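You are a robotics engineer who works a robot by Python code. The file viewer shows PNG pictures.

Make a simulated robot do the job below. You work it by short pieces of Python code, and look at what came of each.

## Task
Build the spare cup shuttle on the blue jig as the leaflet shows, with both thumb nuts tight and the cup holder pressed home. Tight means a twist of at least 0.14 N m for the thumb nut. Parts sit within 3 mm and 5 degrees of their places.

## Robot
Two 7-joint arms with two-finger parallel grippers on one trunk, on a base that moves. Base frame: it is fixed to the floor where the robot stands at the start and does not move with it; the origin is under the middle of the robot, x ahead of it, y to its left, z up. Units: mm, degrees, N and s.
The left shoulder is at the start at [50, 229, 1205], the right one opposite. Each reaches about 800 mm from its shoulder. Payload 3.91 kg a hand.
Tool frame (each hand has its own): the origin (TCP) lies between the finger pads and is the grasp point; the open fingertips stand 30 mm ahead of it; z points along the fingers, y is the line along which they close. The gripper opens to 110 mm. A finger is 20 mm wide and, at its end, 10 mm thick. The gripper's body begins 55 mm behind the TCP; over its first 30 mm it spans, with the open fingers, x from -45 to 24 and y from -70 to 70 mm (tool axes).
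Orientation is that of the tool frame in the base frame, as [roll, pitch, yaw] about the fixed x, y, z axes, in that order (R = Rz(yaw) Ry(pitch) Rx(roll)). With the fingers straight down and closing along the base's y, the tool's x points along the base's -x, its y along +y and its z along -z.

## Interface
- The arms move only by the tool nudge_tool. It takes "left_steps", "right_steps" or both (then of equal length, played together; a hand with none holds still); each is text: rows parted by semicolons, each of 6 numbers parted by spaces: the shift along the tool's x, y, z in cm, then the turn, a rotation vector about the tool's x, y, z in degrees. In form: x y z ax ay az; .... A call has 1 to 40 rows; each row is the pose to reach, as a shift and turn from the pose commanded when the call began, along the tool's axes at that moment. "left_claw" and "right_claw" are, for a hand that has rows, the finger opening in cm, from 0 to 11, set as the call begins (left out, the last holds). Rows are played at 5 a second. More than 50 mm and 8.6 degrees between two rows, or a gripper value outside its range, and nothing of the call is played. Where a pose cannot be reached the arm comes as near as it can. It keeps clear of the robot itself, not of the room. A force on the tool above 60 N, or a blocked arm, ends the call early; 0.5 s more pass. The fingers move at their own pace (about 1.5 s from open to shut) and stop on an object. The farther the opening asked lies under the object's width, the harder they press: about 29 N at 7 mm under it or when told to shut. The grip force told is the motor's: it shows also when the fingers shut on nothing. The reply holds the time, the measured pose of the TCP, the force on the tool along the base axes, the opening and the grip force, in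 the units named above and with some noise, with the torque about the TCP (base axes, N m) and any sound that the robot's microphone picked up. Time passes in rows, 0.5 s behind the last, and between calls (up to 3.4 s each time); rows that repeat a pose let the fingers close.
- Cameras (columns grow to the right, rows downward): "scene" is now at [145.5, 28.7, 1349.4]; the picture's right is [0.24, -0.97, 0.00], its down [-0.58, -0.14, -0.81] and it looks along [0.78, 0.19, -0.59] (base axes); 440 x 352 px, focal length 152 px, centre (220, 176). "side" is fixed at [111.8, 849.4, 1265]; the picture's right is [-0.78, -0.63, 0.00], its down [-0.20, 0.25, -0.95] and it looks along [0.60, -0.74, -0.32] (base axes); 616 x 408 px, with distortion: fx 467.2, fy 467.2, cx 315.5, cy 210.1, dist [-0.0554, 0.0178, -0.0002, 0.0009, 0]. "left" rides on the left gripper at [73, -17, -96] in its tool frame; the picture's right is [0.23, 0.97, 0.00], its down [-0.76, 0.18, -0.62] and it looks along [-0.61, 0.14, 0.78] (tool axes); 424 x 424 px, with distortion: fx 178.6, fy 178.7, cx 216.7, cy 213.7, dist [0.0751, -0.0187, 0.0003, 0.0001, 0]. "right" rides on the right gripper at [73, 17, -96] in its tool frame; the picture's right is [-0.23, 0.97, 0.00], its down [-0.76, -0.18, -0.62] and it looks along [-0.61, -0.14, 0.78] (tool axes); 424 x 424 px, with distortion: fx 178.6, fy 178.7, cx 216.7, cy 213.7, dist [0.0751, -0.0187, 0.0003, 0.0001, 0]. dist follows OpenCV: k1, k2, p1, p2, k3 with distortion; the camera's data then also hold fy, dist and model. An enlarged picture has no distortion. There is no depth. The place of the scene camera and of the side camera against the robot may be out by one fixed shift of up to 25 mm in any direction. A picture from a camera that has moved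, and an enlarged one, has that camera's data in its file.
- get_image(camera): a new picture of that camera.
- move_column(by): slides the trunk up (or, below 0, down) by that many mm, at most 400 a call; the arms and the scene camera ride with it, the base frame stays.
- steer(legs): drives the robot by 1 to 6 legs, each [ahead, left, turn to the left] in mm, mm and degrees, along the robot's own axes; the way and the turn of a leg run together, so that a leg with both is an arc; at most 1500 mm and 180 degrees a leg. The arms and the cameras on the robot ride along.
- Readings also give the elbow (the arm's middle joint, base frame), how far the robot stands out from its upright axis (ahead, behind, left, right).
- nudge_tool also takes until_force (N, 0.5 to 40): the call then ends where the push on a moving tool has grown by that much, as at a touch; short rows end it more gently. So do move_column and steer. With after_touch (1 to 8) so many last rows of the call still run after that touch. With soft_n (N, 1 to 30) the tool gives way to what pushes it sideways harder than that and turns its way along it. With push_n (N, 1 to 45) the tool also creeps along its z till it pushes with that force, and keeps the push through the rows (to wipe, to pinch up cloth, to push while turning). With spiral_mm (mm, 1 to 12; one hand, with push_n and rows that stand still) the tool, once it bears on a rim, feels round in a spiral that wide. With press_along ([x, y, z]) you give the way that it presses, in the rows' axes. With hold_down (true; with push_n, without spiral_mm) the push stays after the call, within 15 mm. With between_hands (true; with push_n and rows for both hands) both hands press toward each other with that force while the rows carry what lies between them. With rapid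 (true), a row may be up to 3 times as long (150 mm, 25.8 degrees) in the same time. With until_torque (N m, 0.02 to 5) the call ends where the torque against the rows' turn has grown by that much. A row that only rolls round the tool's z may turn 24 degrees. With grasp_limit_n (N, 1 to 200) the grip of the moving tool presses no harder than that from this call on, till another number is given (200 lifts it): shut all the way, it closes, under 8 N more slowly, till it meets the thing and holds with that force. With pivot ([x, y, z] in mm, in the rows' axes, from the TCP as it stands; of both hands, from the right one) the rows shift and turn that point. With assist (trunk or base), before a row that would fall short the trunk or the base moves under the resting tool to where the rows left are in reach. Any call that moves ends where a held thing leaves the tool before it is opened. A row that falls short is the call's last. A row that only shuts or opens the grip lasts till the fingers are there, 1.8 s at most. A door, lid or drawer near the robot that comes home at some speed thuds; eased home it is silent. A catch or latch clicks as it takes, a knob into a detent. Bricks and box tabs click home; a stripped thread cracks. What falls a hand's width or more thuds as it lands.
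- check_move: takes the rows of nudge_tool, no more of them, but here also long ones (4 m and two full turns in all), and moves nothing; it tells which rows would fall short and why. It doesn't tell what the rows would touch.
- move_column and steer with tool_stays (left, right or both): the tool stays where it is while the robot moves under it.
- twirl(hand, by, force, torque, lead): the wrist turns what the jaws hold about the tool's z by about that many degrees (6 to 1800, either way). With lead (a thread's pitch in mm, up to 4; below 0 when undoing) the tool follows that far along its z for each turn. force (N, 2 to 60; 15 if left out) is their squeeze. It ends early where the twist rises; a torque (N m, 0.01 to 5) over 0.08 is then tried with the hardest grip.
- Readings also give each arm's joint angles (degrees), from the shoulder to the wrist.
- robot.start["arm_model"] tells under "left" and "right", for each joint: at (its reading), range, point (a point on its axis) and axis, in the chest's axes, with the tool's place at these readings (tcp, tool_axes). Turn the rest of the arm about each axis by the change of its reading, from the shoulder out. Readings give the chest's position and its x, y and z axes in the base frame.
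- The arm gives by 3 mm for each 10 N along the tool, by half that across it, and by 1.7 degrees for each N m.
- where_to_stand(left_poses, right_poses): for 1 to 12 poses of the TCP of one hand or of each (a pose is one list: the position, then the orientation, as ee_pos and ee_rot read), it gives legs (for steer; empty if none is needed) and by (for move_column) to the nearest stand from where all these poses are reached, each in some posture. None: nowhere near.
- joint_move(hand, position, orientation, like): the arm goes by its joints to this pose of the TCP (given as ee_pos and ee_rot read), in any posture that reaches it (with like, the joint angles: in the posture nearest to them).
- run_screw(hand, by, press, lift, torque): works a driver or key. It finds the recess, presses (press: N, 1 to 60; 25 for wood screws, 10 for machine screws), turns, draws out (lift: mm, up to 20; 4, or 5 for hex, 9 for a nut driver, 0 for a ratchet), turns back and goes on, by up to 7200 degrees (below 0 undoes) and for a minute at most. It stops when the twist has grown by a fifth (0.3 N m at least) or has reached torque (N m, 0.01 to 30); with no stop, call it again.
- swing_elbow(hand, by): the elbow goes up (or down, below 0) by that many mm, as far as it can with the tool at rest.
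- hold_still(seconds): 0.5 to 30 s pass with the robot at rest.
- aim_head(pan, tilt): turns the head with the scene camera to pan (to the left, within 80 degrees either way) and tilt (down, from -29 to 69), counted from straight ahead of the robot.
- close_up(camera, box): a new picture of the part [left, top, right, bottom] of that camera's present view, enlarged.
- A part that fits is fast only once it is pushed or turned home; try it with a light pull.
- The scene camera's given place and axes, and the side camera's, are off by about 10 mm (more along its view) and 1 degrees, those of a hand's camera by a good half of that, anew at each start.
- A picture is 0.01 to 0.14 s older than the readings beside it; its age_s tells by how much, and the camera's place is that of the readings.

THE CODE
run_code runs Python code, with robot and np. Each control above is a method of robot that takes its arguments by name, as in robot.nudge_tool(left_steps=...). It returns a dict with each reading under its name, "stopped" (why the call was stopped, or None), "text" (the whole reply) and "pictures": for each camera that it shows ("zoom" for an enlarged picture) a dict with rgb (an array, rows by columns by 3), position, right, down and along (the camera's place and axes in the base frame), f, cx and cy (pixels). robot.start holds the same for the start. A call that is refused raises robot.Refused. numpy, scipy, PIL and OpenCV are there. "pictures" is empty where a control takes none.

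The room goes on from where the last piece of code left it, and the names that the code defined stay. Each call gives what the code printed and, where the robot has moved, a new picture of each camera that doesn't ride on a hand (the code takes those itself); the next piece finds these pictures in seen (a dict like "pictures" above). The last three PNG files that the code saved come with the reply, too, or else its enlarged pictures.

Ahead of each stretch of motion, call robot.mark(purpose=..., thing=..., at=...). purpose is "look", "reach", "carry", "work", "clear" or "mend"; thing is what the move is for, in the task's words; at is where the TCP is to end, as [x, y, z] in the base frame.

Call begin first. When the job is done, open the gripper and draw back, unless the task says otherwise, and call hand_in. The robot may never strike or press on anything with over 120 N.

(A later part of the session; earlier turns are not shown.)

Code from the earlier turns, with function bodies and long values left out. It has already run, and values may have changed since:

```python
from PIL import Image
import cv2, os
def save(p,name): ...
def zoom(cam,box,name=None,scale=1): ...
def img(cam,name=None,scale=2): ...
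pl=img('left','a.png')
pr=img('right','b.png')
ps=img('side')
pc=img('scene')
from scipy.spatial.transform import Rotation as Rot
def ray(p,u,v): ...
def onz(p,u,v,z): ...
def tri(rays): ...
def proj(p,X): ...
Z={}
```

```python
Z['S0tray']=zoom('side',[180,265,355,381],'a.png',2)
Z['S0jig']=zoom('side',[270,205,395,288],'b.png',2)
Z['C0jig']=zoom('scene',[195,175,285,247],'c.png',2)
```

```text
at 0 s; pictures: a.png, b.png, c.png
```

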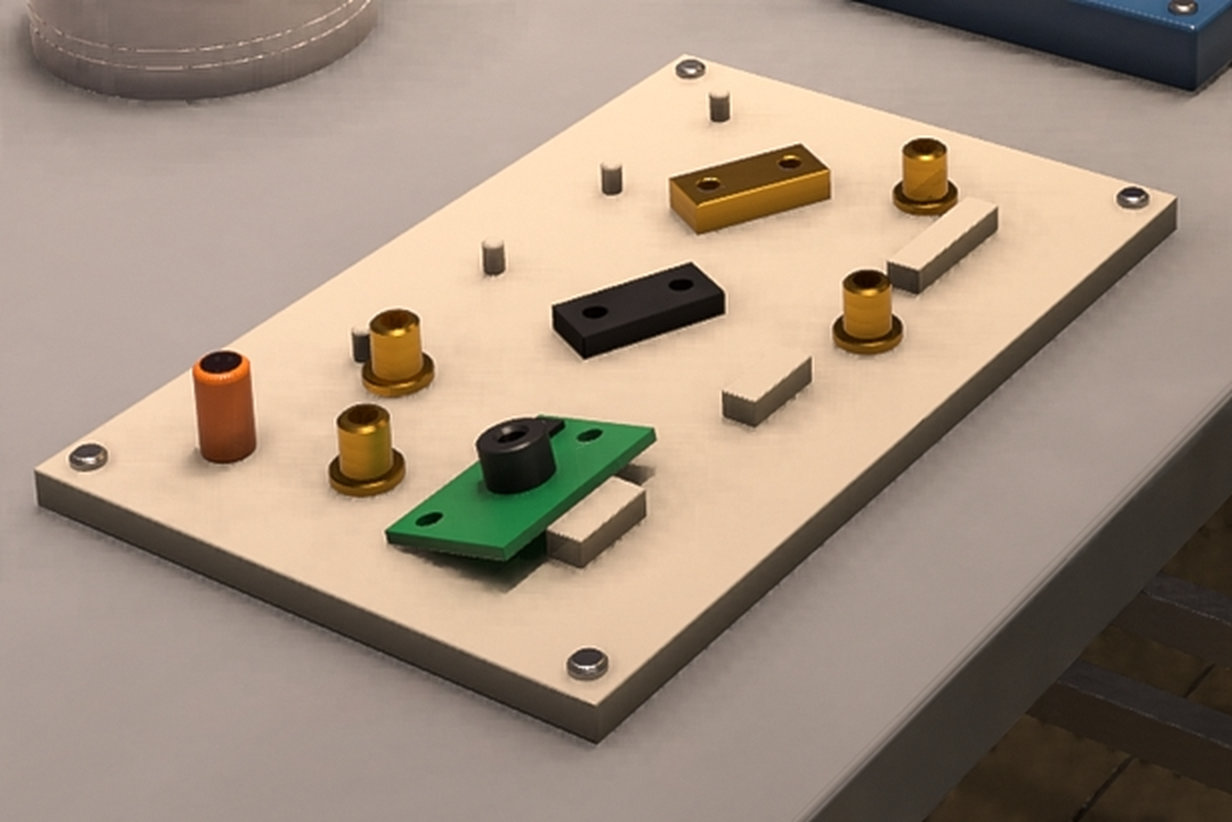

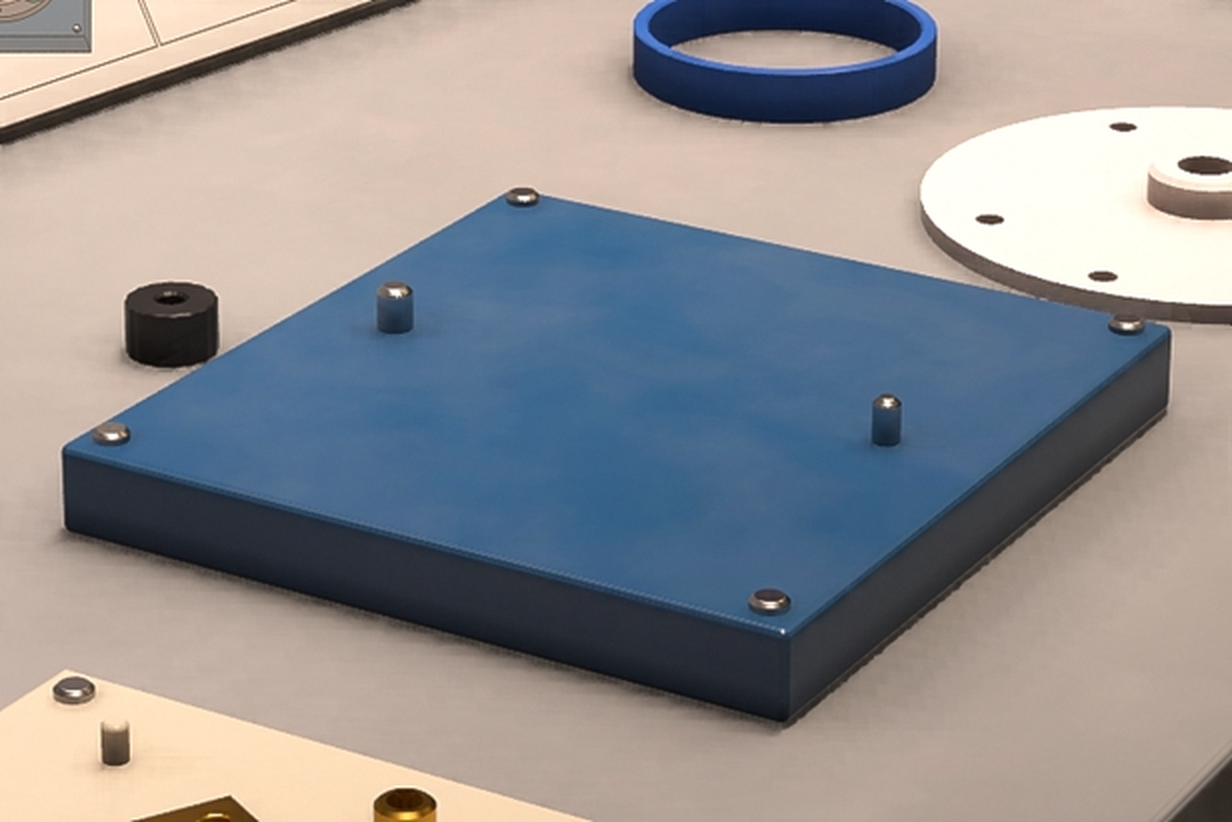

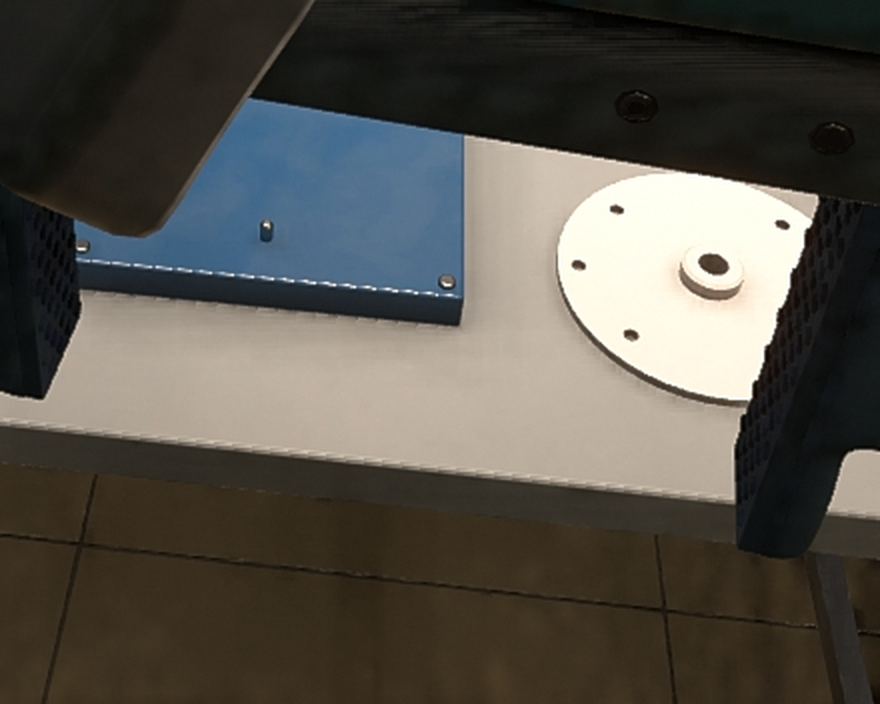

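```python
OBS={
'T_nr':[('L0tray',74,169),('C0tray',646,332),('S0tray',1132,195)],
'T_nl':[('L0tray',680,217),('C0tray',133,281),('S0tray',587,661)],
'T_fr':[('L0tray',95,433),('S0tray',690,67),('S0jig',74,688)],
'T_fl':[('L0tray',613,468),('S0tray',88,455)],
'J_nr':[('R0jig',398,311),('S0jig',1126,323),('C0jig',447,281)],
'J_nl':[('R0jig',755,219),('S0jig',769,599),('C0jig',82,246)],
'J_fr':[('R0jig',471,507),('S0jig',522,195)],
'J_fl':[('R0jig',781,440),('S0jig',111,432)],
'Pn':[('R0jig',581,302),('S0jig',887,399),('C0jig',266,223)],
'Pf':[('R0jig',620,464),('S0jig',395,287)],
'topc':[('R0jig',185,404),('S0jig',1205,165),('C0jig',713,264)],
'orange':[('L0tray',580,466),('S0tray',222,361),('C0tray',294,72)],
}
for k,o in OBS.items():
    X,e=tri([ray(Z[n],u/2,v/2) for n,u,v in o]); print(k,X,np.array(e))
```

```text
T_nr [528.8  276.91 886.04] [11.2   1.88  9.49]
T_nl [505.24 488.7  882.85] [12.94  7.06 10.14]
T_fr [653.42 296.99 889.53] [15.74  7.8   7.94]
T_fl [626.72 509.37 894.  ] [11.29 11.29]
J_nr [583.11  44.15 902.76] [17.24 10.27  8.59]
J_nl [567.56 200.44 899.93] [16.25 10.9   5.79]
J_fr [740.78  54.96 901.87] [13.24 13.24]
J_fl [722.82 215.74 900.97] [13.96 13.96]
Pn [591.37 124.13 908.99] [16.33 10.14  7.24]
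Pf [714.47 133.29 908.94] [12.99 12.99]
topc [625.56 -65.71 898.1 ] [18.72  9.43 11.33]
orange [616.26 483.6  904.81] [14.69 10.16  6.37]
at 0 s; pictures: none, as the robot has not moved
```

```python
from scipy.optimize import least_squares
def corrected(p,c):
    # c: 3 shift (camera axes), 3 rotvec deg (camera axes)
    R=np.stack([p['right'],p['down'],p['along']],1).astype(float)
    U,_,Vt=np.linalg.svd(R);R=U@Vt
    q=dict(p); q['position']=np.array(p['position'])+R@np.array(c[:3])
    R2=R@Rot.from_rotvec(np.radians(c[3:6])).as_matrix()
    q['right'],q['down'],q['along']=R2.T
    return q
camof={'L':0,'R':1,'S':2,'C':3}
names=list(OBS)
X0=np.array([tri([ray(Z[n],u/2,v/2) for n,u,v in OBS[k]])[0] for k in names])
def res(x):
    C=x[:24].reshape(4,6);X=x[24:].reshape(-1,3);r=[]
    for i,k in enumerate(names):
        for n,u,v in OBS[k]:
            r+=list((proj(corrected(Z[n],C[camof[n[0]]]),X[i])[0]-[u/2,v/2])/0.7)
    r+=list((C[:2]/[3,3,3,.35,.35,.35]).ravel())+list((C[2:]/[14,14,14,.6,.6,.6]).ravel())
    r+=list((X[1:4,2]-X[0,2])/.2)+list((X[5:8,2]-X[4,2])/.2)
    return np.array(r)
s=least_squares(res,np.r_[np.zeros(24),X0.ravel()])
C0=s.x[:24].reshape(4,6);print(C0,s.cost)
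P0={k:x for k,x in zip(names,s.x[24:].reshape(-1,3))}
for k in P0: print(k,P0[k])
for a,b in [('J_nr','J_nl'),('J_fr','J_fl'),('J_nr','J_fr'),('J_nl','J_fl'),('Pn','Pf'),('T_nr','T_nl'),('T_nr','T_fr')]:
    d=P0[b]-P0[a];print(a,b,np.linalg.norm(d),np.degrees(np.arctan2(d[1],d[0])))
S=lambda p:corrected(p,C0[2])
```

```text
[[ -1.95   1.08   4.51  -0.04  -0.15   0.31]
 [  0.44  -3.18  -2.41   0.13   0.3   -0.31]
 [ -4.65 -22.62  -4.5   -0.19  -0.49   0.36]
 [  3.96 -26.29 -33.92  -0.31  -0.01  -0.47]] 14.81188823033196
T_nr [532.94 279.44 900.16]
T_nl [506.5  490.87 900.14]
T_fr [665.4  296.31 900.15]
T_fl [639.2  507.78 900.2 ]
J_nr [591.82  43.41 911.25]
J_nl [572.33 203.6  911.22]
J_fr [744.2   62.02 911.26]
J_fl [724.67 222.75 911.22]
Pn [598.41 125.82 919.2 ]
Pf [717.31 140.16 919.04]
topc [638.56 -70.41 904.3 ]
orange [618.95 486.35 920.67]
J_nr J_nl 161.37162854598827 96.93630352215168
J_fr J_fl 161.91745697975824 96.92887689811388
J_nr J_fr 153.52069346150765 6.963661113170144
J_nl J_fl 153.54291145014776 7.1673367783879165
Pn Pf 119.77025150492615 6.878412128794069
T_nr T_nl 213.07417263290625 97.12768689535054
T_nr T_fr 133.5331533242747 7.258829879096393
at 0 s; pictures: none, as the robot has not moved
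```

```python
Z['S0base']=zoom('side',[75,220,175,286])
Z['S0left']=zoom('side',[0,220,250,386])
Z['S0right']=zoom('side',[320,185,435,261],'a.png',2)
zt=tri([ray(S(Z['S0jig']),790/2,720/2),(onz(S(Z['S0jig']),790/2,632/2,909.5),np.array([0,0,1.]))])[0]
print('jig corner bottom',zt)
zt2=tri([ray(S(Z['S0tray']),598/2,742/2),(onz(S(Z['S0tray']),598/2,706/2,898.5),np.array([0,0,1.]))])[0]
print('tray corner bottom',zt2)
ZT=890
b=S(Z['S0base']); l=S(Z['S0left'])
pts={'hole_n':(b,859,566,4),'hole_f':(b,418,403,4),'studL':(b,298,610,4),'studR':(b,921,360,4),'pin_nl':(b,565,620,4),'pin_nr':(b,969,450,4),'pin_fr':(b,685,352,4),
'sp_l':(b,495,508,4),'sp_r':(b,737,444,4),'mp_l':(b,427,449,4),'mp_r':(b,541,405,4),'ringR':(b,709,533,8),'ringB':(b,839,480,8),
'blue':(b,756,103,12),'red':(b,911,192,12),'wheel1':(b,150,333,10),'wheel2':(l,688,648,10),'nut1':(l,490,520,12),'cup':(l,1026,168,28),
'edgeL':(b,183,560,4),'edgeR':(b,1060,430,4),'nut2':(S(Z['S0jig']),171,297,12),'ring':(S(Z['S0jig']),785,32,12)}
for k,(p,u,v,h) in pts.items(): print(k,onz(p,u/2,v/2,ZT+h))
sp=S(ps)
for k,(u,v,h) in {'wheel3':(361,196,10),'wheel4':(395,200,10),'leafL':(206,239,0),'leafR':(329,198,0),'leafBackL':(160,221,0),'tray corner':(76,283,0),'tableedge1':(300,400,0),'tableedge2':(475,205,0),'back1':(0,271,0)}.items(): print(k,onz(sp,u,v,ZT+h))
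```

```text
jig corner bottom [562.85 209.83 891.25]
tray corner bottom [497.01 497.71 890.45]
hole_n [904.26 425.07 894.  ]
hole_f [1024.83  436.86  894.  ]
studL [960.89 490.46 894.  ]
studR [972.06 371.49 894.  ]
pin_nl [923.44 465.5  894.  ]
pin_nr [930.85 388.   894.  ]
pin_fr [1008.67  395.74  894.  ]
sp_l [972.77 450.73 894.  ]
sp_r [964.61 411.43 894.  ]
mp_l [1004.83  445.73  894.  ]
mp_r [1006.95  423.88  894.  ]
ringR [927.03 437.84 898.  ]
ringB [929.   413.12 898.  ]
blue [1093.64  330.68  902.  ]
red [1027.19  338.11  902.  ]
wheel1 [1078.38  457.37  900.  ]
wheel2 [648.47 591.89 900.  ]
nut1 [754.09 596.71 902.  ]
cup [808.17 344.1  918.  ]
edgeL [994.12 493.1  894.  ]
edgeR [925.86 373.51 894.  ]
nut2 [781.38 143.16 902.  ]
ring [781.37 -96.79 902.  ]
wheel3 [ 822.26 -209.48  900.  ]
wheel4 [ 727.17 -235.45  900.  ]
leafL [930.63 253.25 890.  ]
leafR [ 901.97 -164.37  890.  ]
leafBackL [1119.33  250.18  890.  ]
tray corner [947.99 542.32 890.  ]
tableedge1 [424.38 510.06 890.  ]
tableedge2 [ 547.22 -357.78  890.  ]
back1 [1119.14  617.09  890.  ]
at 0 s; pictures: a.png
```

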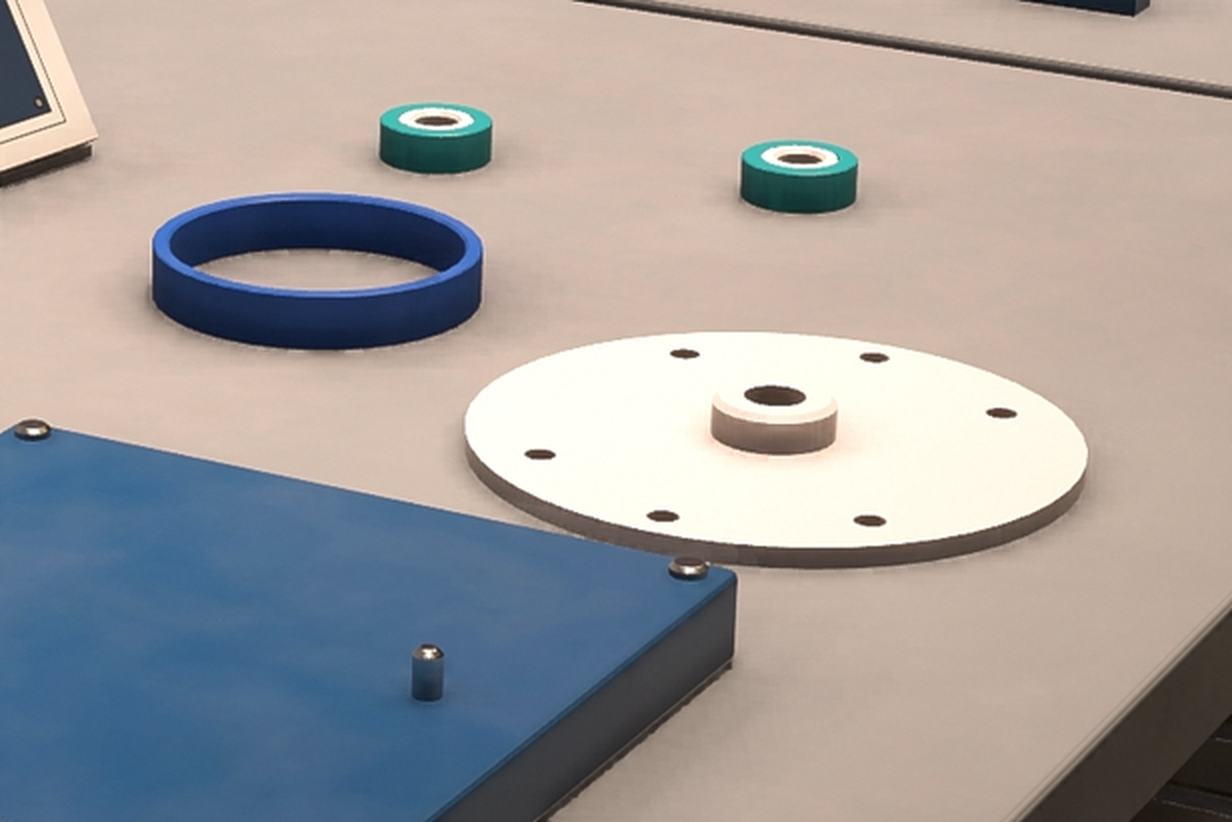

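```python
p=zoom('right',[80,0,280,200],'a.png',2)
q=zoom('left',[80,0,280,200],'b.png',2)
print(onz(pr,320/2,148/2,60),onz(pr,480/2,100/2,60),onz(pl,310/2,50/2,60))
print('table legs',onz(pr,340/2,315/2,0),onz(pr,630/2,205/2,0),onz(pr,665/2,190/2,0),onz(pl,495/2,262/2,0),onz(pl,522/2,265/2,0),onz(pl,185/2,228/2,0))
print('edge',onz(pr,330/2,443/2,890),onz(pr,570/2,372/2,890),onz(pl,290/2,372/2,890),onz(pl,560/2,395/2,890))
def dn(x,y,z,yaw=7,tilt=0):
    R=Rot.from_euler('z',yaw,degrees=True)*Rot.from_euler('y',-tilt,degrees=True)*Rot.from_euler('xyz',[180,0,180],degrees=True)
    return [x,y,z]+list(R.as_euler('xyz',degrees=True))
for name,L in {'base':[dn(965,431,925)],'blue':[dn(1094,331,922)],'blue30':[dn(1080,331,920,7,30)],'jig':[dn(658,133,950)],'base+jig':[dn(965,431,925),dn(658,133,950)],'all':[dn(1094,331,922),dn(1078,457,922),dn(658,133,950)]}.items():
    r=robot.where_to_stand(left_poses=L); print(name,r['text'])
```

```text
[ 179.47 -252.38   60.  ] [184.78 182.72  60.  ] [155.61  27.86  60.  ]
table legs [ 634.45 -402.08    0.  ] [524.51 602.21   0.  ] [510.85 697.03   0.  ] [491.54 611.99   0.  ] [480.53 703.05   0.  ] [ 632.11 -358.55    0.  ]
edge [ 539.73 -189.52  890.  ] [495.52 177.28 890.  ] [488.34 214.82 890.  ] [441.67 562.7  890.  ]
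base legs: [[300.0, 225.0, 0.0], [0.0, 0.0, -60.0]]
by: -200.0
blue legs: [[300.0, 300.0, 0.0], [0.0, 0.0, -90.0]]
by: -200.0
blue30 legs: [[300.0, 150.0, 0.0], [0.0, 0.0, -60.0]]
by: -200.0
jig legs: [[150.0, 0.0, 0.0]]
by: 0.0
base+jig legs: [[300.0, 225.0, 0.0], [0.0, 0.0, -60.0]]
by: -200.0
all legs: None
by: None
at 0 s; pictures: scene, side, a.png, b.png
```

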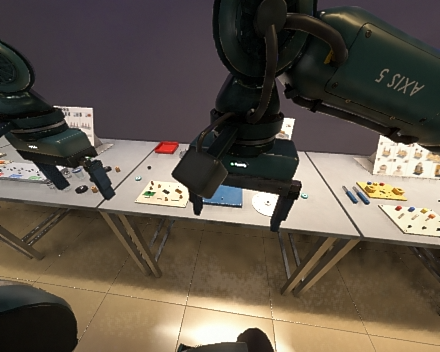

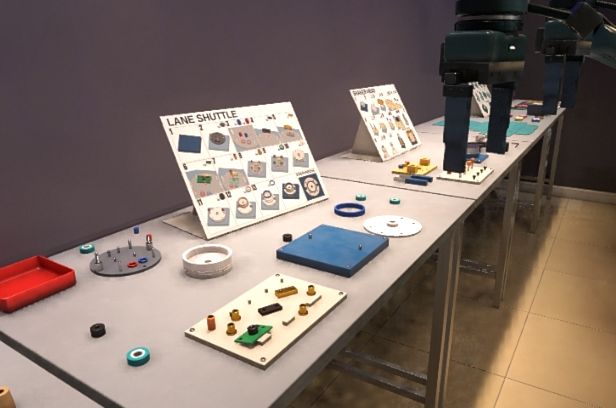

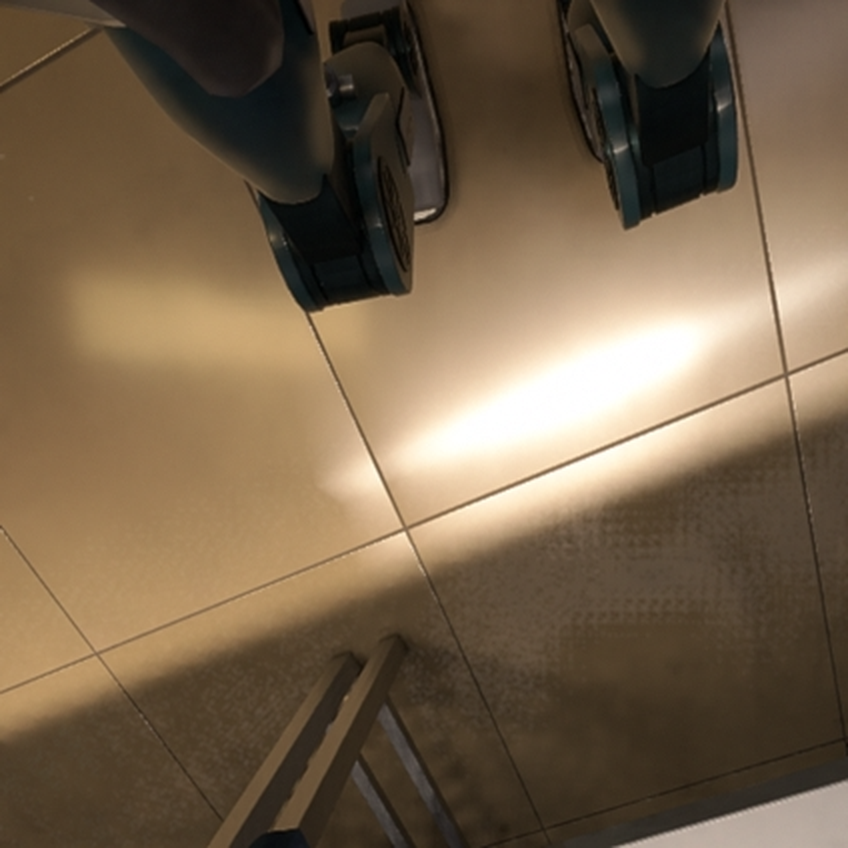

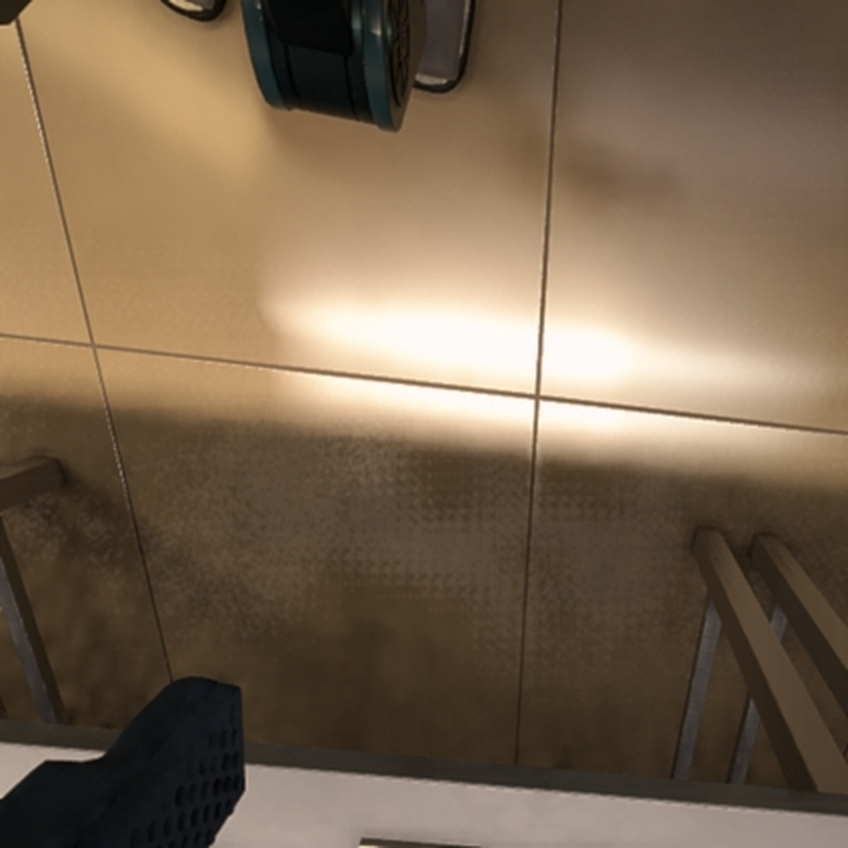

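```python
Z['S0leaf']=zoom('side',[140,90,345,250],'a.png',2)
print('back edge',onz(b,0,348/2,890),onz(b,975/2,0,890), 'second line', onz(b,0,315/2,890),onz(b,870/2,0,890))
print('leaf back corner',onz(b,1079/2,30/2,890))
AM=robot.start['arm_model']
def fk(side,q,full=False):
    m=AM[side];R=np.eye(3);t=np.zeros(3);pts=[];axs=[]
    for i in range(7):
        a=np.array(m['axis'][i]);a=a/np.linalg.norm(a);p=np.array(m['point'][i])
        pts.append(R@p+t);axs.append(R@a)
        Ri=Rot.from_rotvec(a*np.radians(q[i]-m['at'][i])).as_matrix()
        t=R@(p-Ri@p)+t;R=R@Ri
    T=np.array(m['tool_axes']).T
    out=(R@np.array(m['tcp'])+t,R@T)
    return out+(np.array(pts),np.array(axs)) if full else out
def Rz(a): return Rot.from_euler('z',a,degrees=True).as_matrix()
RD=np.diag([-1.,1,-1])
def Rdown(yaw,tilt=0): return Rz(yaw)@Rot.from_euler('y',-tilt,degrees=True).as_matrix()@RD
def ik(side,p,R,q0=None,w=0.02):
    m=AM[side];lo,hi=np.array(m['range']).T;mid=(lo+hi)/2;half=(hi-lo)/2
    q0=np.clip(np.array(m['at'] if q0 is None else q0,float),lo+1,hi-1)
    def f(q):
        pp,RR=fk(side,q)
        return np.r_[pp-p,3*np.degrees(Rot.from_matrix(RR@R.T).as_rotvec()),w*20*((q-mid)/half)**3]
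    s=least_squares(f,q0,bounds=(lo,hi),max_nfev=60)
    return s.x,np.linalg.norm(s.fun[:6])
def inchest(stand,p,R):
    x,y,h,z=stand;return Rz(-h)@(np.array(p)-[x,y,z]),Rz(-h)@R
def test(side,stand,T):
    for n,(p,yaw,tilt) in T.items():
        pc_,Rc=inchest(stand,p,Rdown(yaw,tilt));q,e=ik(side,pc_,Rc)
        el=fk(side,q,True)[2][3];el=Rz(stand[2])@el+[stand[0],stand[1],stand[3]]
        print(f'{n:10s} err {e:5.1f}',q.round(0),'elbow',el.round(0))
TA={'base':((965,450,926),6,0),'jig0':((658,150,948),7,0),'blue0':((1094,331,922),7,0),'blue-90':((1094,331,922),-83,0),'red-90':((1027,338,922),-83,0),'jig-90':((622,140,950),-83,0),'w1':((1078,457,922),0,0),'w1t':((1078,457,922),0,15)}
for st in [(290,390,-70,1120),(280,380,-80,1120),(280,380,-80,1205)]:
    print(st);test('left',st,TA)
```

```text
back edge [1117.85  467.52  890.  ] [1143.72  252.23  890.  ] second line [1133.49  460.46  890.  ] [1161.46  266.06  890.  ]
leaf back corner [1109.87  249.26  890.  ]
(290, 390, -70, 1120)
base       err   0.0 [ 58. 122. -79.  94. 105. -73.  48.] elbow [ 739.  629. 1200.]
jig0       err   0.0 [-35. 127.  29. 128. 108. -63. 131.] elbow [ 793.  385. 1269.]
blue0      err   0.0 [ 49.  80. -35.  45.  75. -95.  38.] elbow [ 828.  469. 1090.]
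blue-90    err   0.0 [ 53.  81. -42.  45.  78. -94. -52.] elbow [ 828.  470. 1094.]
red-90     err   0.0 [ 24. 102. -42.  74. 106. -77. -38.] elbow [ 807.  533. 1174.]
jig-90     err   0.0 [-43. 130.  39. 129. 107. -65.  49.] elbow [ 791.  357. 1262.]
w1         err   0.0 [ 47. 103. -67.  56. 108. -79.  23.] elbow [ 799.  557. 1161.]
w1t        err   0.0 [ 58. 112. -78.  75.  97. -63.  36.] elbow [ 772.  598. 1174.]
(280, 380, -80, 1120)
base       err   0.0 [ 65. 134. -91.  91. 108. -71.  39.] elbow [ 715.  591. 1207.]
jig0       err   0.0 [ -6. 129.  -8. 136. 111. -53. 126.] elbow [ 759.  374. 1312.]
blue0      err   0.0 [ 46.  99. -65.  44. 107. -82.  32.] elbow [ 816.  440. 1147.]
blue-90    err   0.0 [ 46.  99. -65.  44. 107. -82. -58.] elbow [ 816.  439. 1147.]
red-90     err   0.0 [ 57. 113. -79.  73. 108. -75. -44.] elbow [ 787.  506. 1181.]
jig-90     err   0.0 [-19. 114.  15. 138. 102. -70.  50.] elbow [ 802.  361. 1237.]
w1         err   0.0 [ 72. 113. -91.  50. 107. -81.  15.] elbow [ 786.  517. 1152.]
w1t        err   0.0 [ 74. 124. -92.  70.  97. -65.  27.] elbow [ 753.  564. 1161.]
(280, 380, -80, 1205)
base       err   0.0 [  61.  127. -104.   88.  113.  -55.   38.] elbow [ 743.  565. 1284.]
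jig0       err   0.0 [-26. 110.   2. 135.  85. -60. 138.] elbow [ 812.  357. 1291.]
blue0      err   0.0 [ 36.  93. -73.  39. 121. -70.  28.] elbow [ 821.  417. 1205.]
blue-90    err   0.0 [ 36.  93. -72.  39. 121. -70. -62.] elbow [ 821.  417. 1205.]
red-90     err   0.0 [ 57. 107. -92.  70. 113. -62. -46.] elbow [ 800.  484. 1245.]
jig-90     err   0.0 [-38. 118.  14. 137.  86. -56.  58.] elbow [ 801.  313. 1309.]
w1         err   0.0 [  66.  106. -111.   46.  129.  -65.    9.] elbow [ 801.  487. 1226.]
w1t        err   0.0 [  64.  116. -108.   67.  113.  -45.   24.] elbow [ 777.  530. 1252.]
at 0 s; pictures: a.png
```

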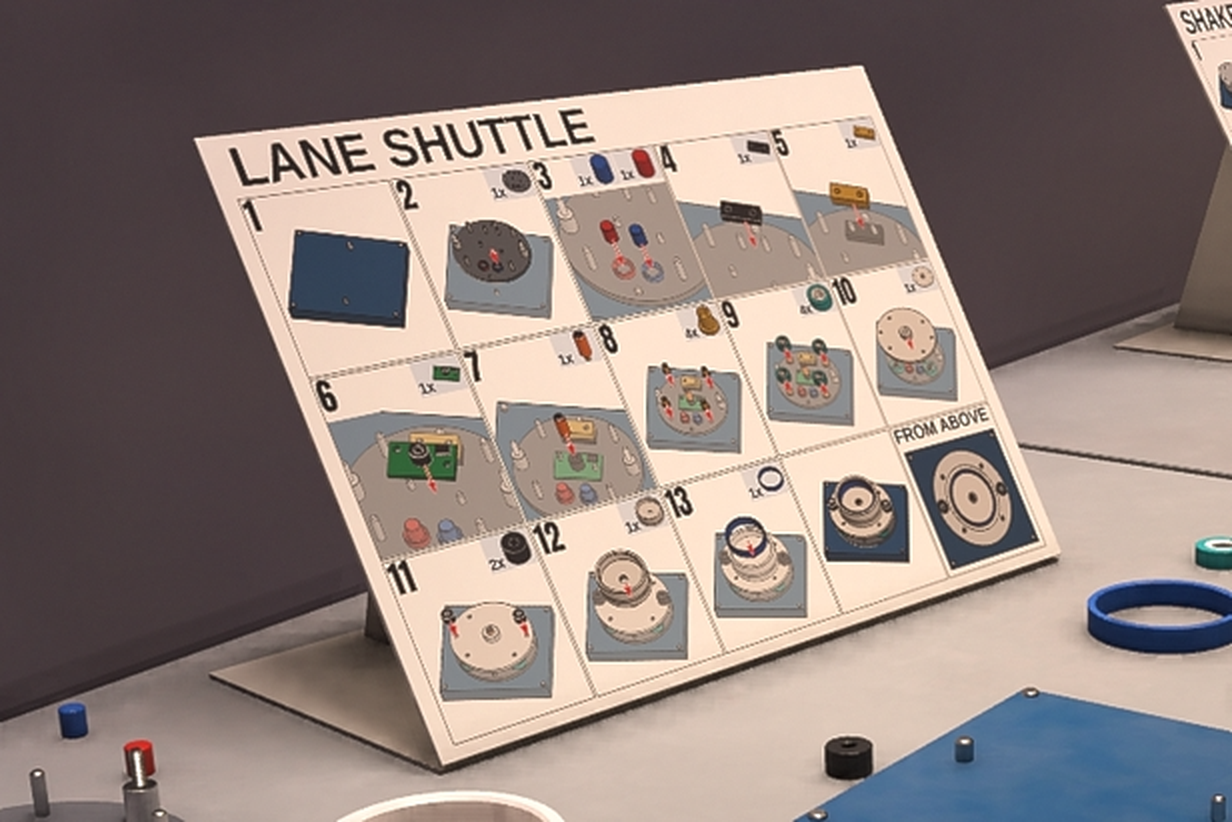

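```python
p=zoom('right',[80,0,280,200]); q=zoom('left',[80,0,280,200])
print('left knee outer front',tri([ray(p,735/2,190/2),ray(q,398/2,130/2)]), 'inner',tri([ray(p,628/2,228/2),ray(q,268/2,105/2)]))
for z in (500,600,700,800): print(z,onz(p,105/2,28/2,z),onz(p,250/2,180/2,z))
lf=S(Z['S0leaf'])
A=onz(lf,441/2,770/2,891);Bk=onz(lf,210/2,677/2,891);Cr=onz(lf,1058/2,558/2,891)
print(A,Bk,Cr)
n=(Cr-A);n/=np.linalg.norm(n)
o,d=ray(lf,195/2,137/2);print('top left',o+d*((A-o)@n)/(d@n))
o,d=ray(lf,864/2,66/2);print('top right',o+d*((Cr-o)@n)/(d@n))
print('scene top right',onz(corrected(pc,C0[3]),100+1070/5.5,100+246/5.5,1110))
for st in [(265,420,-75,1205)]:
    print(st);test('left',st,TA)
for name,L in {'w1':[dn(1078,457,922)],'red':[dn(1027,338,922,-83)],'w1+base':[dn(1078,457,922),dn(965,431,925)],'redjig':[dn(1027,338,922,-83),dn(622,140,950,-83)]}.items():
    r=robot.where_to_stand(left_poses=L); print(name,r['text'])
```

```text
left knee outer front (array([185.49, 190.7 , 486.7 ]), [np.float64(10.63219338233476), np.float64(10.632193382334737)]) inner (array([191.95, 101.97, 502.8 ]), [np.float64(7.715039689546336), np.float64(7.7150396895463205)])
500 [   7.38 -241.82  500.  ] [ 104.51 -179.72  500.  ]
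600 [  32.73 -205.7   600.  ] [ 117.98 -151.2   600.  ]
700 [  58.09 -169.59  700.  ] [ 131.46 -122.68  700.  ]
800 [  83.44 -133.47  800.  ] [144.93 -94.16 800.  ]
[920.42 257.03 891.  ] [1105.98  251.25  891.  ] [ 897.89 -157.12  891.  ]
top left [1068.68  248.97 1154.56]
top right [1043.04 -165.02 1153.01]
scene top right [ 801.53 -142.8  1110.  ]
(265, 420, -75, 1205)
base       err   0.0 [ 56. 116. -93.  86. 109. -58.  45.] elbow [ 753.  599. 1268.]
jig0       err   0.0 [-46. 124.  21. 122.  96. -53. 132.] elbow [ 780.  359. 1316.]
blue0      err   0.0 [ 60.  70. -50.  14.  77. -83.  23.] elbow [ 804.  397. 1154.]
blue-90    err   0.0 [ 59.  69. -46.  13.  73. -83. -67.] elbow [ 803.  395. 1154.]
red-90     err   0.0 [ 22.  95. -50.  62. 109. -68. -43.] elbow [ 801.  504. 1220.]
jig-90     err   0.0 [-51. 129.  28. 124.  95. -53.  50.] elbow [ 770.  331. 1318.]
w1         err   0.0 [ 44.  94. -82.  40. 123. -69.  15.] elbow [ 799.  512. 1210.]
w1t        err   0.0 [ 54. 105. -93.  64. 109. -48.  31.] elbow [ 780.  558. 1241.]
w1 legs: None
by: None
red legs: [[300.0, 225.0, 0.0], [0.0, 0.0, -60.0]]
by: -200.0
w1+base legs: None
by: None
redjig legs: [[300.0, 225.0, 0.0], [0.0, 0.0, -60.0]]
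by: -200.0
at 0 s; pictures: scene, side, 038_zoom.png, 039_zoom.png
```

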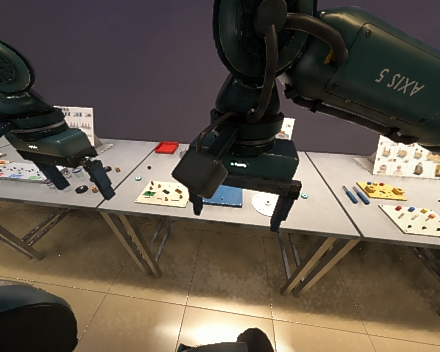

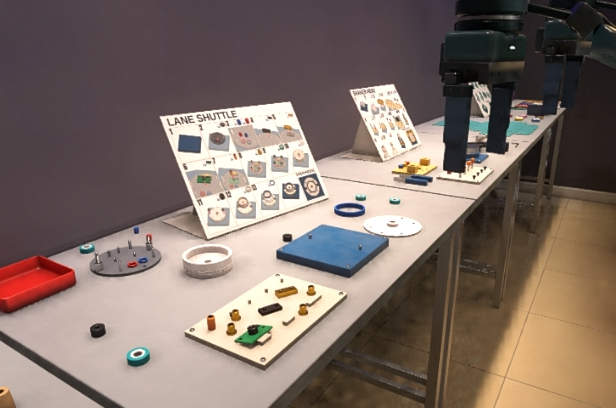

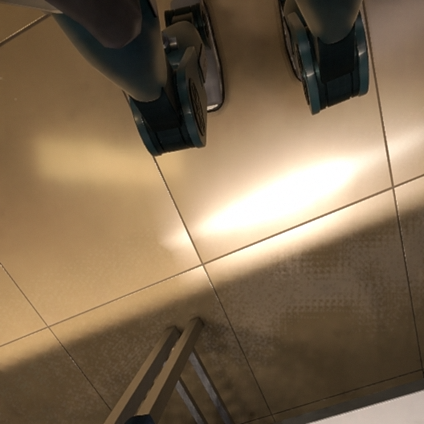

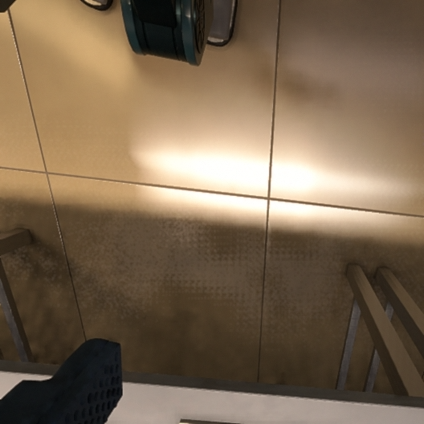

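```python
TA={'base':((965,450,926),6,0),'jig0':((658,150,948),7,0),'blue20':((1084,335,920),-20,20),'jigb20':((612,122,945),-20,20),'red-90':((1027,338,922),-83,0),'jig-90':((622,140,950),-83,0),'w1':((1078,457,922),0,0),'w1t':((1070,457,922),0,15)}
for st in [(222,385,-78,1205),(222,385,-78,1140)]:
    print(st);test('left',st,TA)
TB={'trayFL':((619,486,935),7,0),'pcb':((555,470,935),7,0),'pcb90':((555,470,935),97,0),'trayNR':((570,305,935),7,0),'jig':((658,133,950),7,0),'jig90':((658,133,950),97,0),'jig-90':((658,133,950),-83,0),'w3':((822,-209,922),7,0),'top':((638,-70,928),7,0),'ring':((781,-97,922),7,0)}
for st in [(260,260,7,1140)]:
    print(st);test('right',st,TB)
TB={'trayFL':((619,486,935),7,0),'pcb':((555,470,935),7,0),'pcb90':((555,470,935),-83,0),'trayNR':((570,305,935),7,0),'jig':((658,133,950),7,0),'jig90':((658,133,950),97,0),'jig-90':((658,133,950),-83,0),'w2':((648,592,922),7,0),'nut1':((754,597,922),7,0),'cup':((808,344,930),7,0)}
for st in [(240,140,7,1140)]:
    print(st);test('left',st,TB)
```

```text
(222, 385, -78, 1205)
base       err   0.0 [  61.  115. -101.   71.  117.  -60.   31.] elbow [ 717.  545. 1257.]
jig0       err   0.0 [-21. 104.  -0. 125.  88. -65. 123.] elbow [ 760.  402. 1266.]
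blue20     err   0.0 [ 43.  95. -82.  46. 120. -46.   4.] elbow [ 760.  450. 1211.]
jigb20     err   0.0 [-49. 124.  22. 135.  65. -65. 135.] elbow [ 735.  293. 1308.]
red-90     err   0.0 [ 36.  93. -69.  44. 116. -70. -58.] elbow [ 762.  441. 1208.]
jig-90     err   0.0 [-33. 113.  10. 128.  90. -58.  42.] elbow [ 752.  361. 1297.]
w1         err  14.6 [  35.   84. -100.    8.  155.  -74.   -5.] elbow [ 761.  420. 1158.]
w1t        err   0.0 [  67.  103. -110.   46.  122.  -51.   14.] elbow [ 745.  497. 1219.]
(222, 385, -78, 1140)
base       err   0.0 [ 66. 121. -91.  73. 108. -73.  34.] elbow [ 700.  568. 1196.]
jig0       err   0.0 [ -4. 109.  -7. 127.  99. -70. 120.] elbow [ 749.  418. 1239.]
blue20     err   0.0 [ 60. 100. -81.  51. 105. -57.   8.] elbow [ 753.  474. 1159.]
jigb20     err   0.0 [-34. 121.  22. 138.  78. -72. 126.] elbow [ 735.  333. 1267.]
red-90     err   0.0 [ 45.  98. -65.  48. 108. -79. -55.] elbow [ 757.  459. 1163.]
jig-90     err   0.0 [-17. 111.   8. 130.  99. -70.  38.] elbow [ 750.  393. 1241.]
w1         err  10.3 [ 56.  88. -79.   8. 112. -83.  -3.] elbow [ 765.  420. 1126.]
w1t        err   0.0 [ 78. 109. -96.  50. 100. -65.  19.] elbow [ 732.  526. 1155.]
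(260, 260, 7, 1140)
trayFL     err   0.0 [ 94. -18. -97.  68. -84.  84. -95.] elbow [ 610.  187. 1155.]
pcb        err   0.0 [ 96. -16. -98.  83. -83.  82. -82.] elbow [ 614.  178. 1166.]
pcb90      err   0.0 [  94.  -16.  -96.   83.  -85.   83. -172.] elbow [ 615.  177. 1158.]
trayNR     err   0.0 [ 96.  15. -98. 117. -88.  81. -78.] elbow [ 646.   18. 1169.]
jig        err   0.0 [  99.   49. -101.  121.  -87.   84. -109.] elbow [ 578. -155. 1172.]
jig90      err  50.7 [ 138.   26. -147.  133.  -91.   44. -172.] elbow [ 555.  -61. 1338.]
jig-90     err   0.0 [ 98.  49. -99. 121. -87.  85. -19.] elbow [ 578. -156. 1165.]
w3         err  21.9 [  93.   67. -101.   69.  -90.   82. -172.] elbow [ 512. -219. 1145.]
top        err   0.0 [  63.   87.  -67.  124.  -93.   88. -143.] elbow [ 408. -264. 1132.]
ring       err   0.0 [  88.   67.  -93.   89.  -91.   86. -159.] elbow [ 508. -221. 1135.]
(240, 140, 7, 1140)
trayFL     err   0.0 [-48. 128.  32. 112. 107. -62.  43.] elbow [ 392.  627. 1263.]
pcb        err   0.0 [-39. 122.  26. 127. 101. -62.  52.] elbow [ 352.  643. 1264.]
pcb90      err   0.0 [-39. 122.  26. 127. 101. -62. -38.] elbow [ 353.  643. 1264.]
trayNR     err   0.0 [-61. 147.  55. 125. 101. -62.  82.] elbow [ 480.  557. 1262.]
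jig        err 119.3 [-66. 147.  65. 119. 101. -46.  81.] elbow [ 491.  556. 1242.]
jig90      err 119.4 [-66. 147.  65. 119. 101. -46. 171.] elbow [ 491.  556. 1242.]
jig-90     err 119.3 [-66. 147.  65. 119. 101. -46.  -9.] elbow [ 491.  556. 1242.]
w2         err   0.0 [-50. 125.  26.  94. 113. -62.  21.] elbow [ 383.  638. 1247.]
nut1       err   0.0 [-66. 143.  32.  63. 130. -65.   6.] elbow [ 477.  579. 1228.]
cup        err  71.1 [-66. 147.  52.  89. 111. -52.  46.] elbow [ 491.  558. 1238.]
at 0 s; pictures: none, as the robot has not moved
```

```python
robot.mark(purpose='reach',thing='base plate',at=[965,450,926])
r=robot.steer(legs=[[-76.6,478,-78]])
print(r['text'])
```

```text
time: 4.8
left_ee_pos: [633.6, 172.8, 1194.6]
left_ee_rot: [180.0, 0.1, 101.9]
left_ft_force: [0.0, 0.9, 0.0]
left_wrist_torque: [-0.01, -0.01, 0.01]
left_width: 110.1
left_gripper_force: 0.1
left_joint angles: [12.6, 115.7, 11.3, 122.4, 124.5, -95.6, 33.9]
left_elbow: [731.3, 457.4, 1345.9]
right_ee_pos: [320.0, 117.7, 1221.4]
right_ee_rot: [180.0, 0.1, 101.8]
right_ft_force: [-0.3, 0.3, 0.1]
right_wrist_torque: [0.04, -0.04, -0.03]
right_width: 110.0
right_gripper_force: 0.0
right_joint angles: [111.0, 6.8, -70.0, 103.2, -63.6, 105.6, -76.2]
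right_elbow: [53.8, 9.5, 1323.6]
trunk travel left (down, up): [-425.0, 78.0]
robot x, y, heading: [226.7, 393.5, -78.1]
stands out: [402.0, 295.0, 580.0, 307.0]
chest position: [225.7, 389.4, 1205.2]
chest axes: [[0.2048, -0.9788, 0.0002], [0.9788, 0.2048, 0.0001], [-0.0002, 0.0002, 1.0]]
head pan, tilt: [13.9, 36.3]
cut short: leg 1
at 5 s; pictures: scene, side
```

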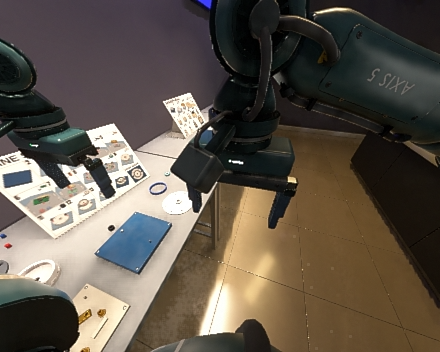

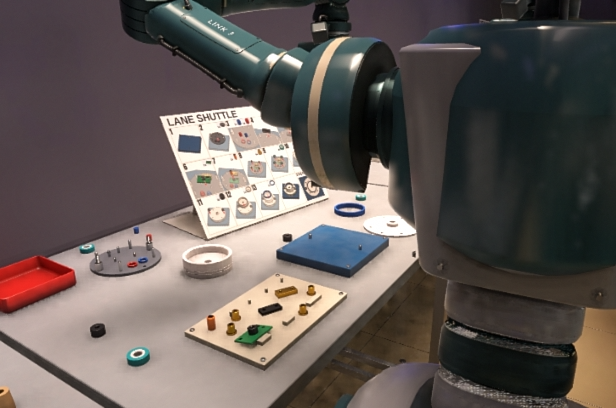

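```python
last=r
pl=img('left','a.png')
print(proj(pl,np.array([P0[k] for k in ['J_nr','J_nl','J_fr','J_fl']])))
Z['L1f1']=zoom('left',[95,150,166,221],'b.png',2)
Z['L1f2']=zoom('left',[265,185,336,256],'c.png',2)
```

```text
[[175.7  169.61]
 [191.7   82.73]
 [238.93 188.3 ]
 [273.25 115.08]]
at 5 s; pictures: a.png, b.png, c.png
```

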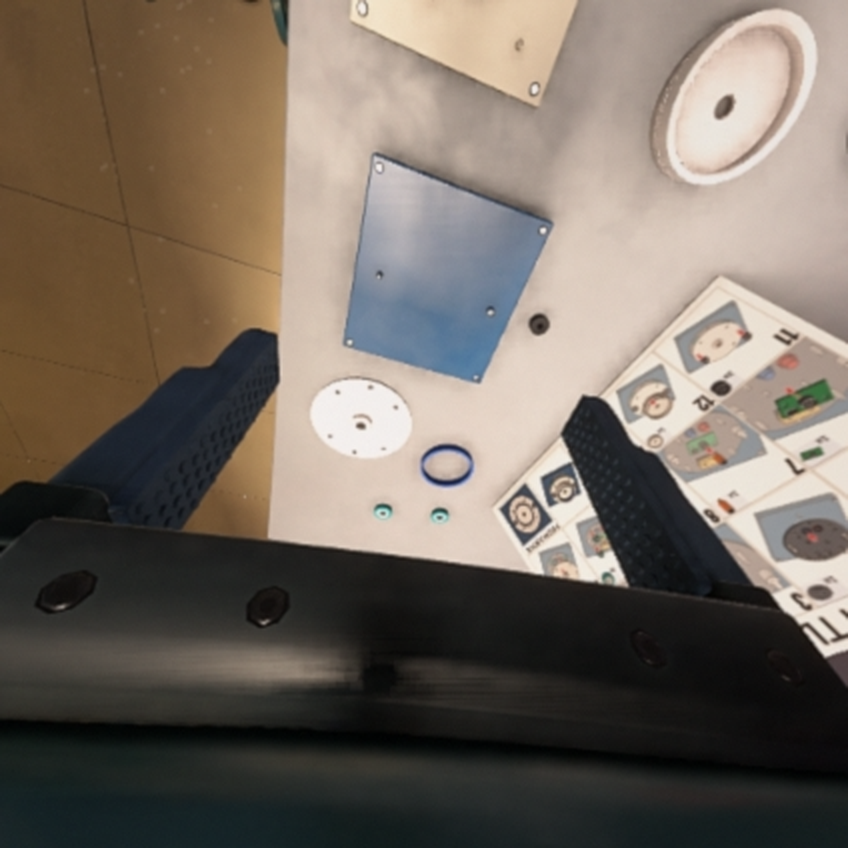

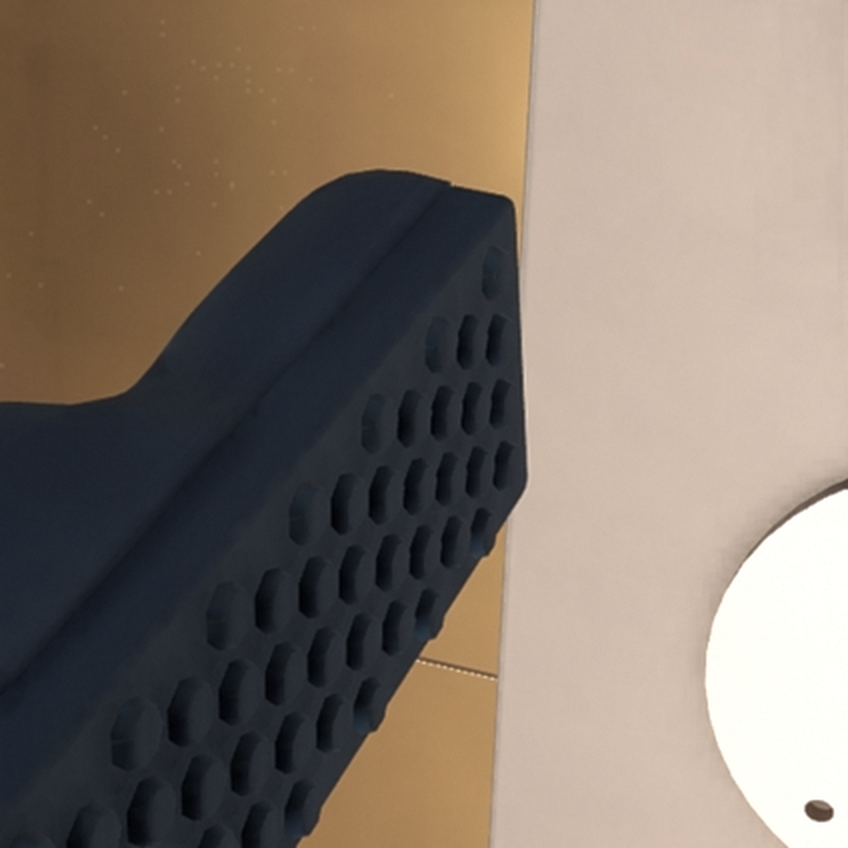

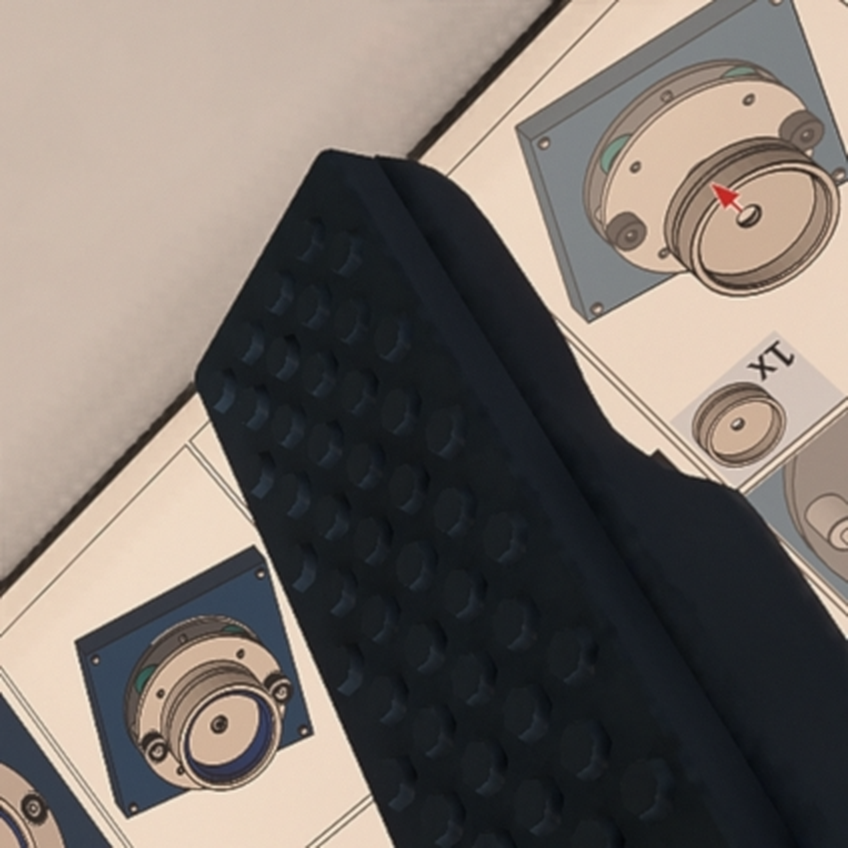

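```python
def Rof(e): return Rot.from_euler('xyz',e,degrees=True).as_matrix()
def camR(p):
    R=np.stack([p['right'],p['down'],p['along']],1).astype(float);U,_,Vt=np.linalg.svd(R);return U@Vt
def mount(rd,side,p):
    R=Rof(rd[side+'_ee_rot']);return R.T@(np.array(p['position'])-rd[side+'_ee_pos']),R.T@camR(p)
for rd,side,p in [(robot.start,'left',Z['L0tray']),(last,'left',pl),(robot.start,'right',Z['R0jig'])]:
    t,R=mount(rd,side,p);print(side,t,R.T.round(4).tolist())
print(robot.get_image(camera='left')['taken'])
for i in range(3):
    p=img('left');print(p['position'],p['along'].tolist(),p['age_s'])
Z['L1a']=zoom('left',[160,65,290,195],'a.png',3)
Z['L1b']=zoom('left',[150,175,250,275],'b.png',2)
Z['L1c']=zoom('left',[160,0,290,130],'c.png',2)
```

```text
left [ 74.03 -14.37 -97.  ] [[0.2276, 0.9738, 0.001], [-0.7608, 0.1784, -0.624], [-0.6078, 0.1413, 0.7814]]
left [ 72.8  -17.43 -94.43] [[0.228, 0.9737, 0.0004], [-0.7624, 0.1788, -0.6219], [-0.6055, 0.1415, 0.7831]]
right [ 71.9  17.6 -96.9] [[-0.2279, 0.9737, -0.0008], [-0.7616, -0.1788, -0.6229], [-0.6067, -0.1414, 0.7823]]

[ 601.5  240.6 1288.9] [0.2636, -0.5647, -0.7821] 0.094
[ 601.5  240.6 1288.9] [0.2636, -0.5647, -0.7821] 0.094
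[ 601.5  240.6 1288.9] [0.2636, -0.5647, -0.7821] 0.094
at 5 s; pictures: a.png, b.png, c.png
```

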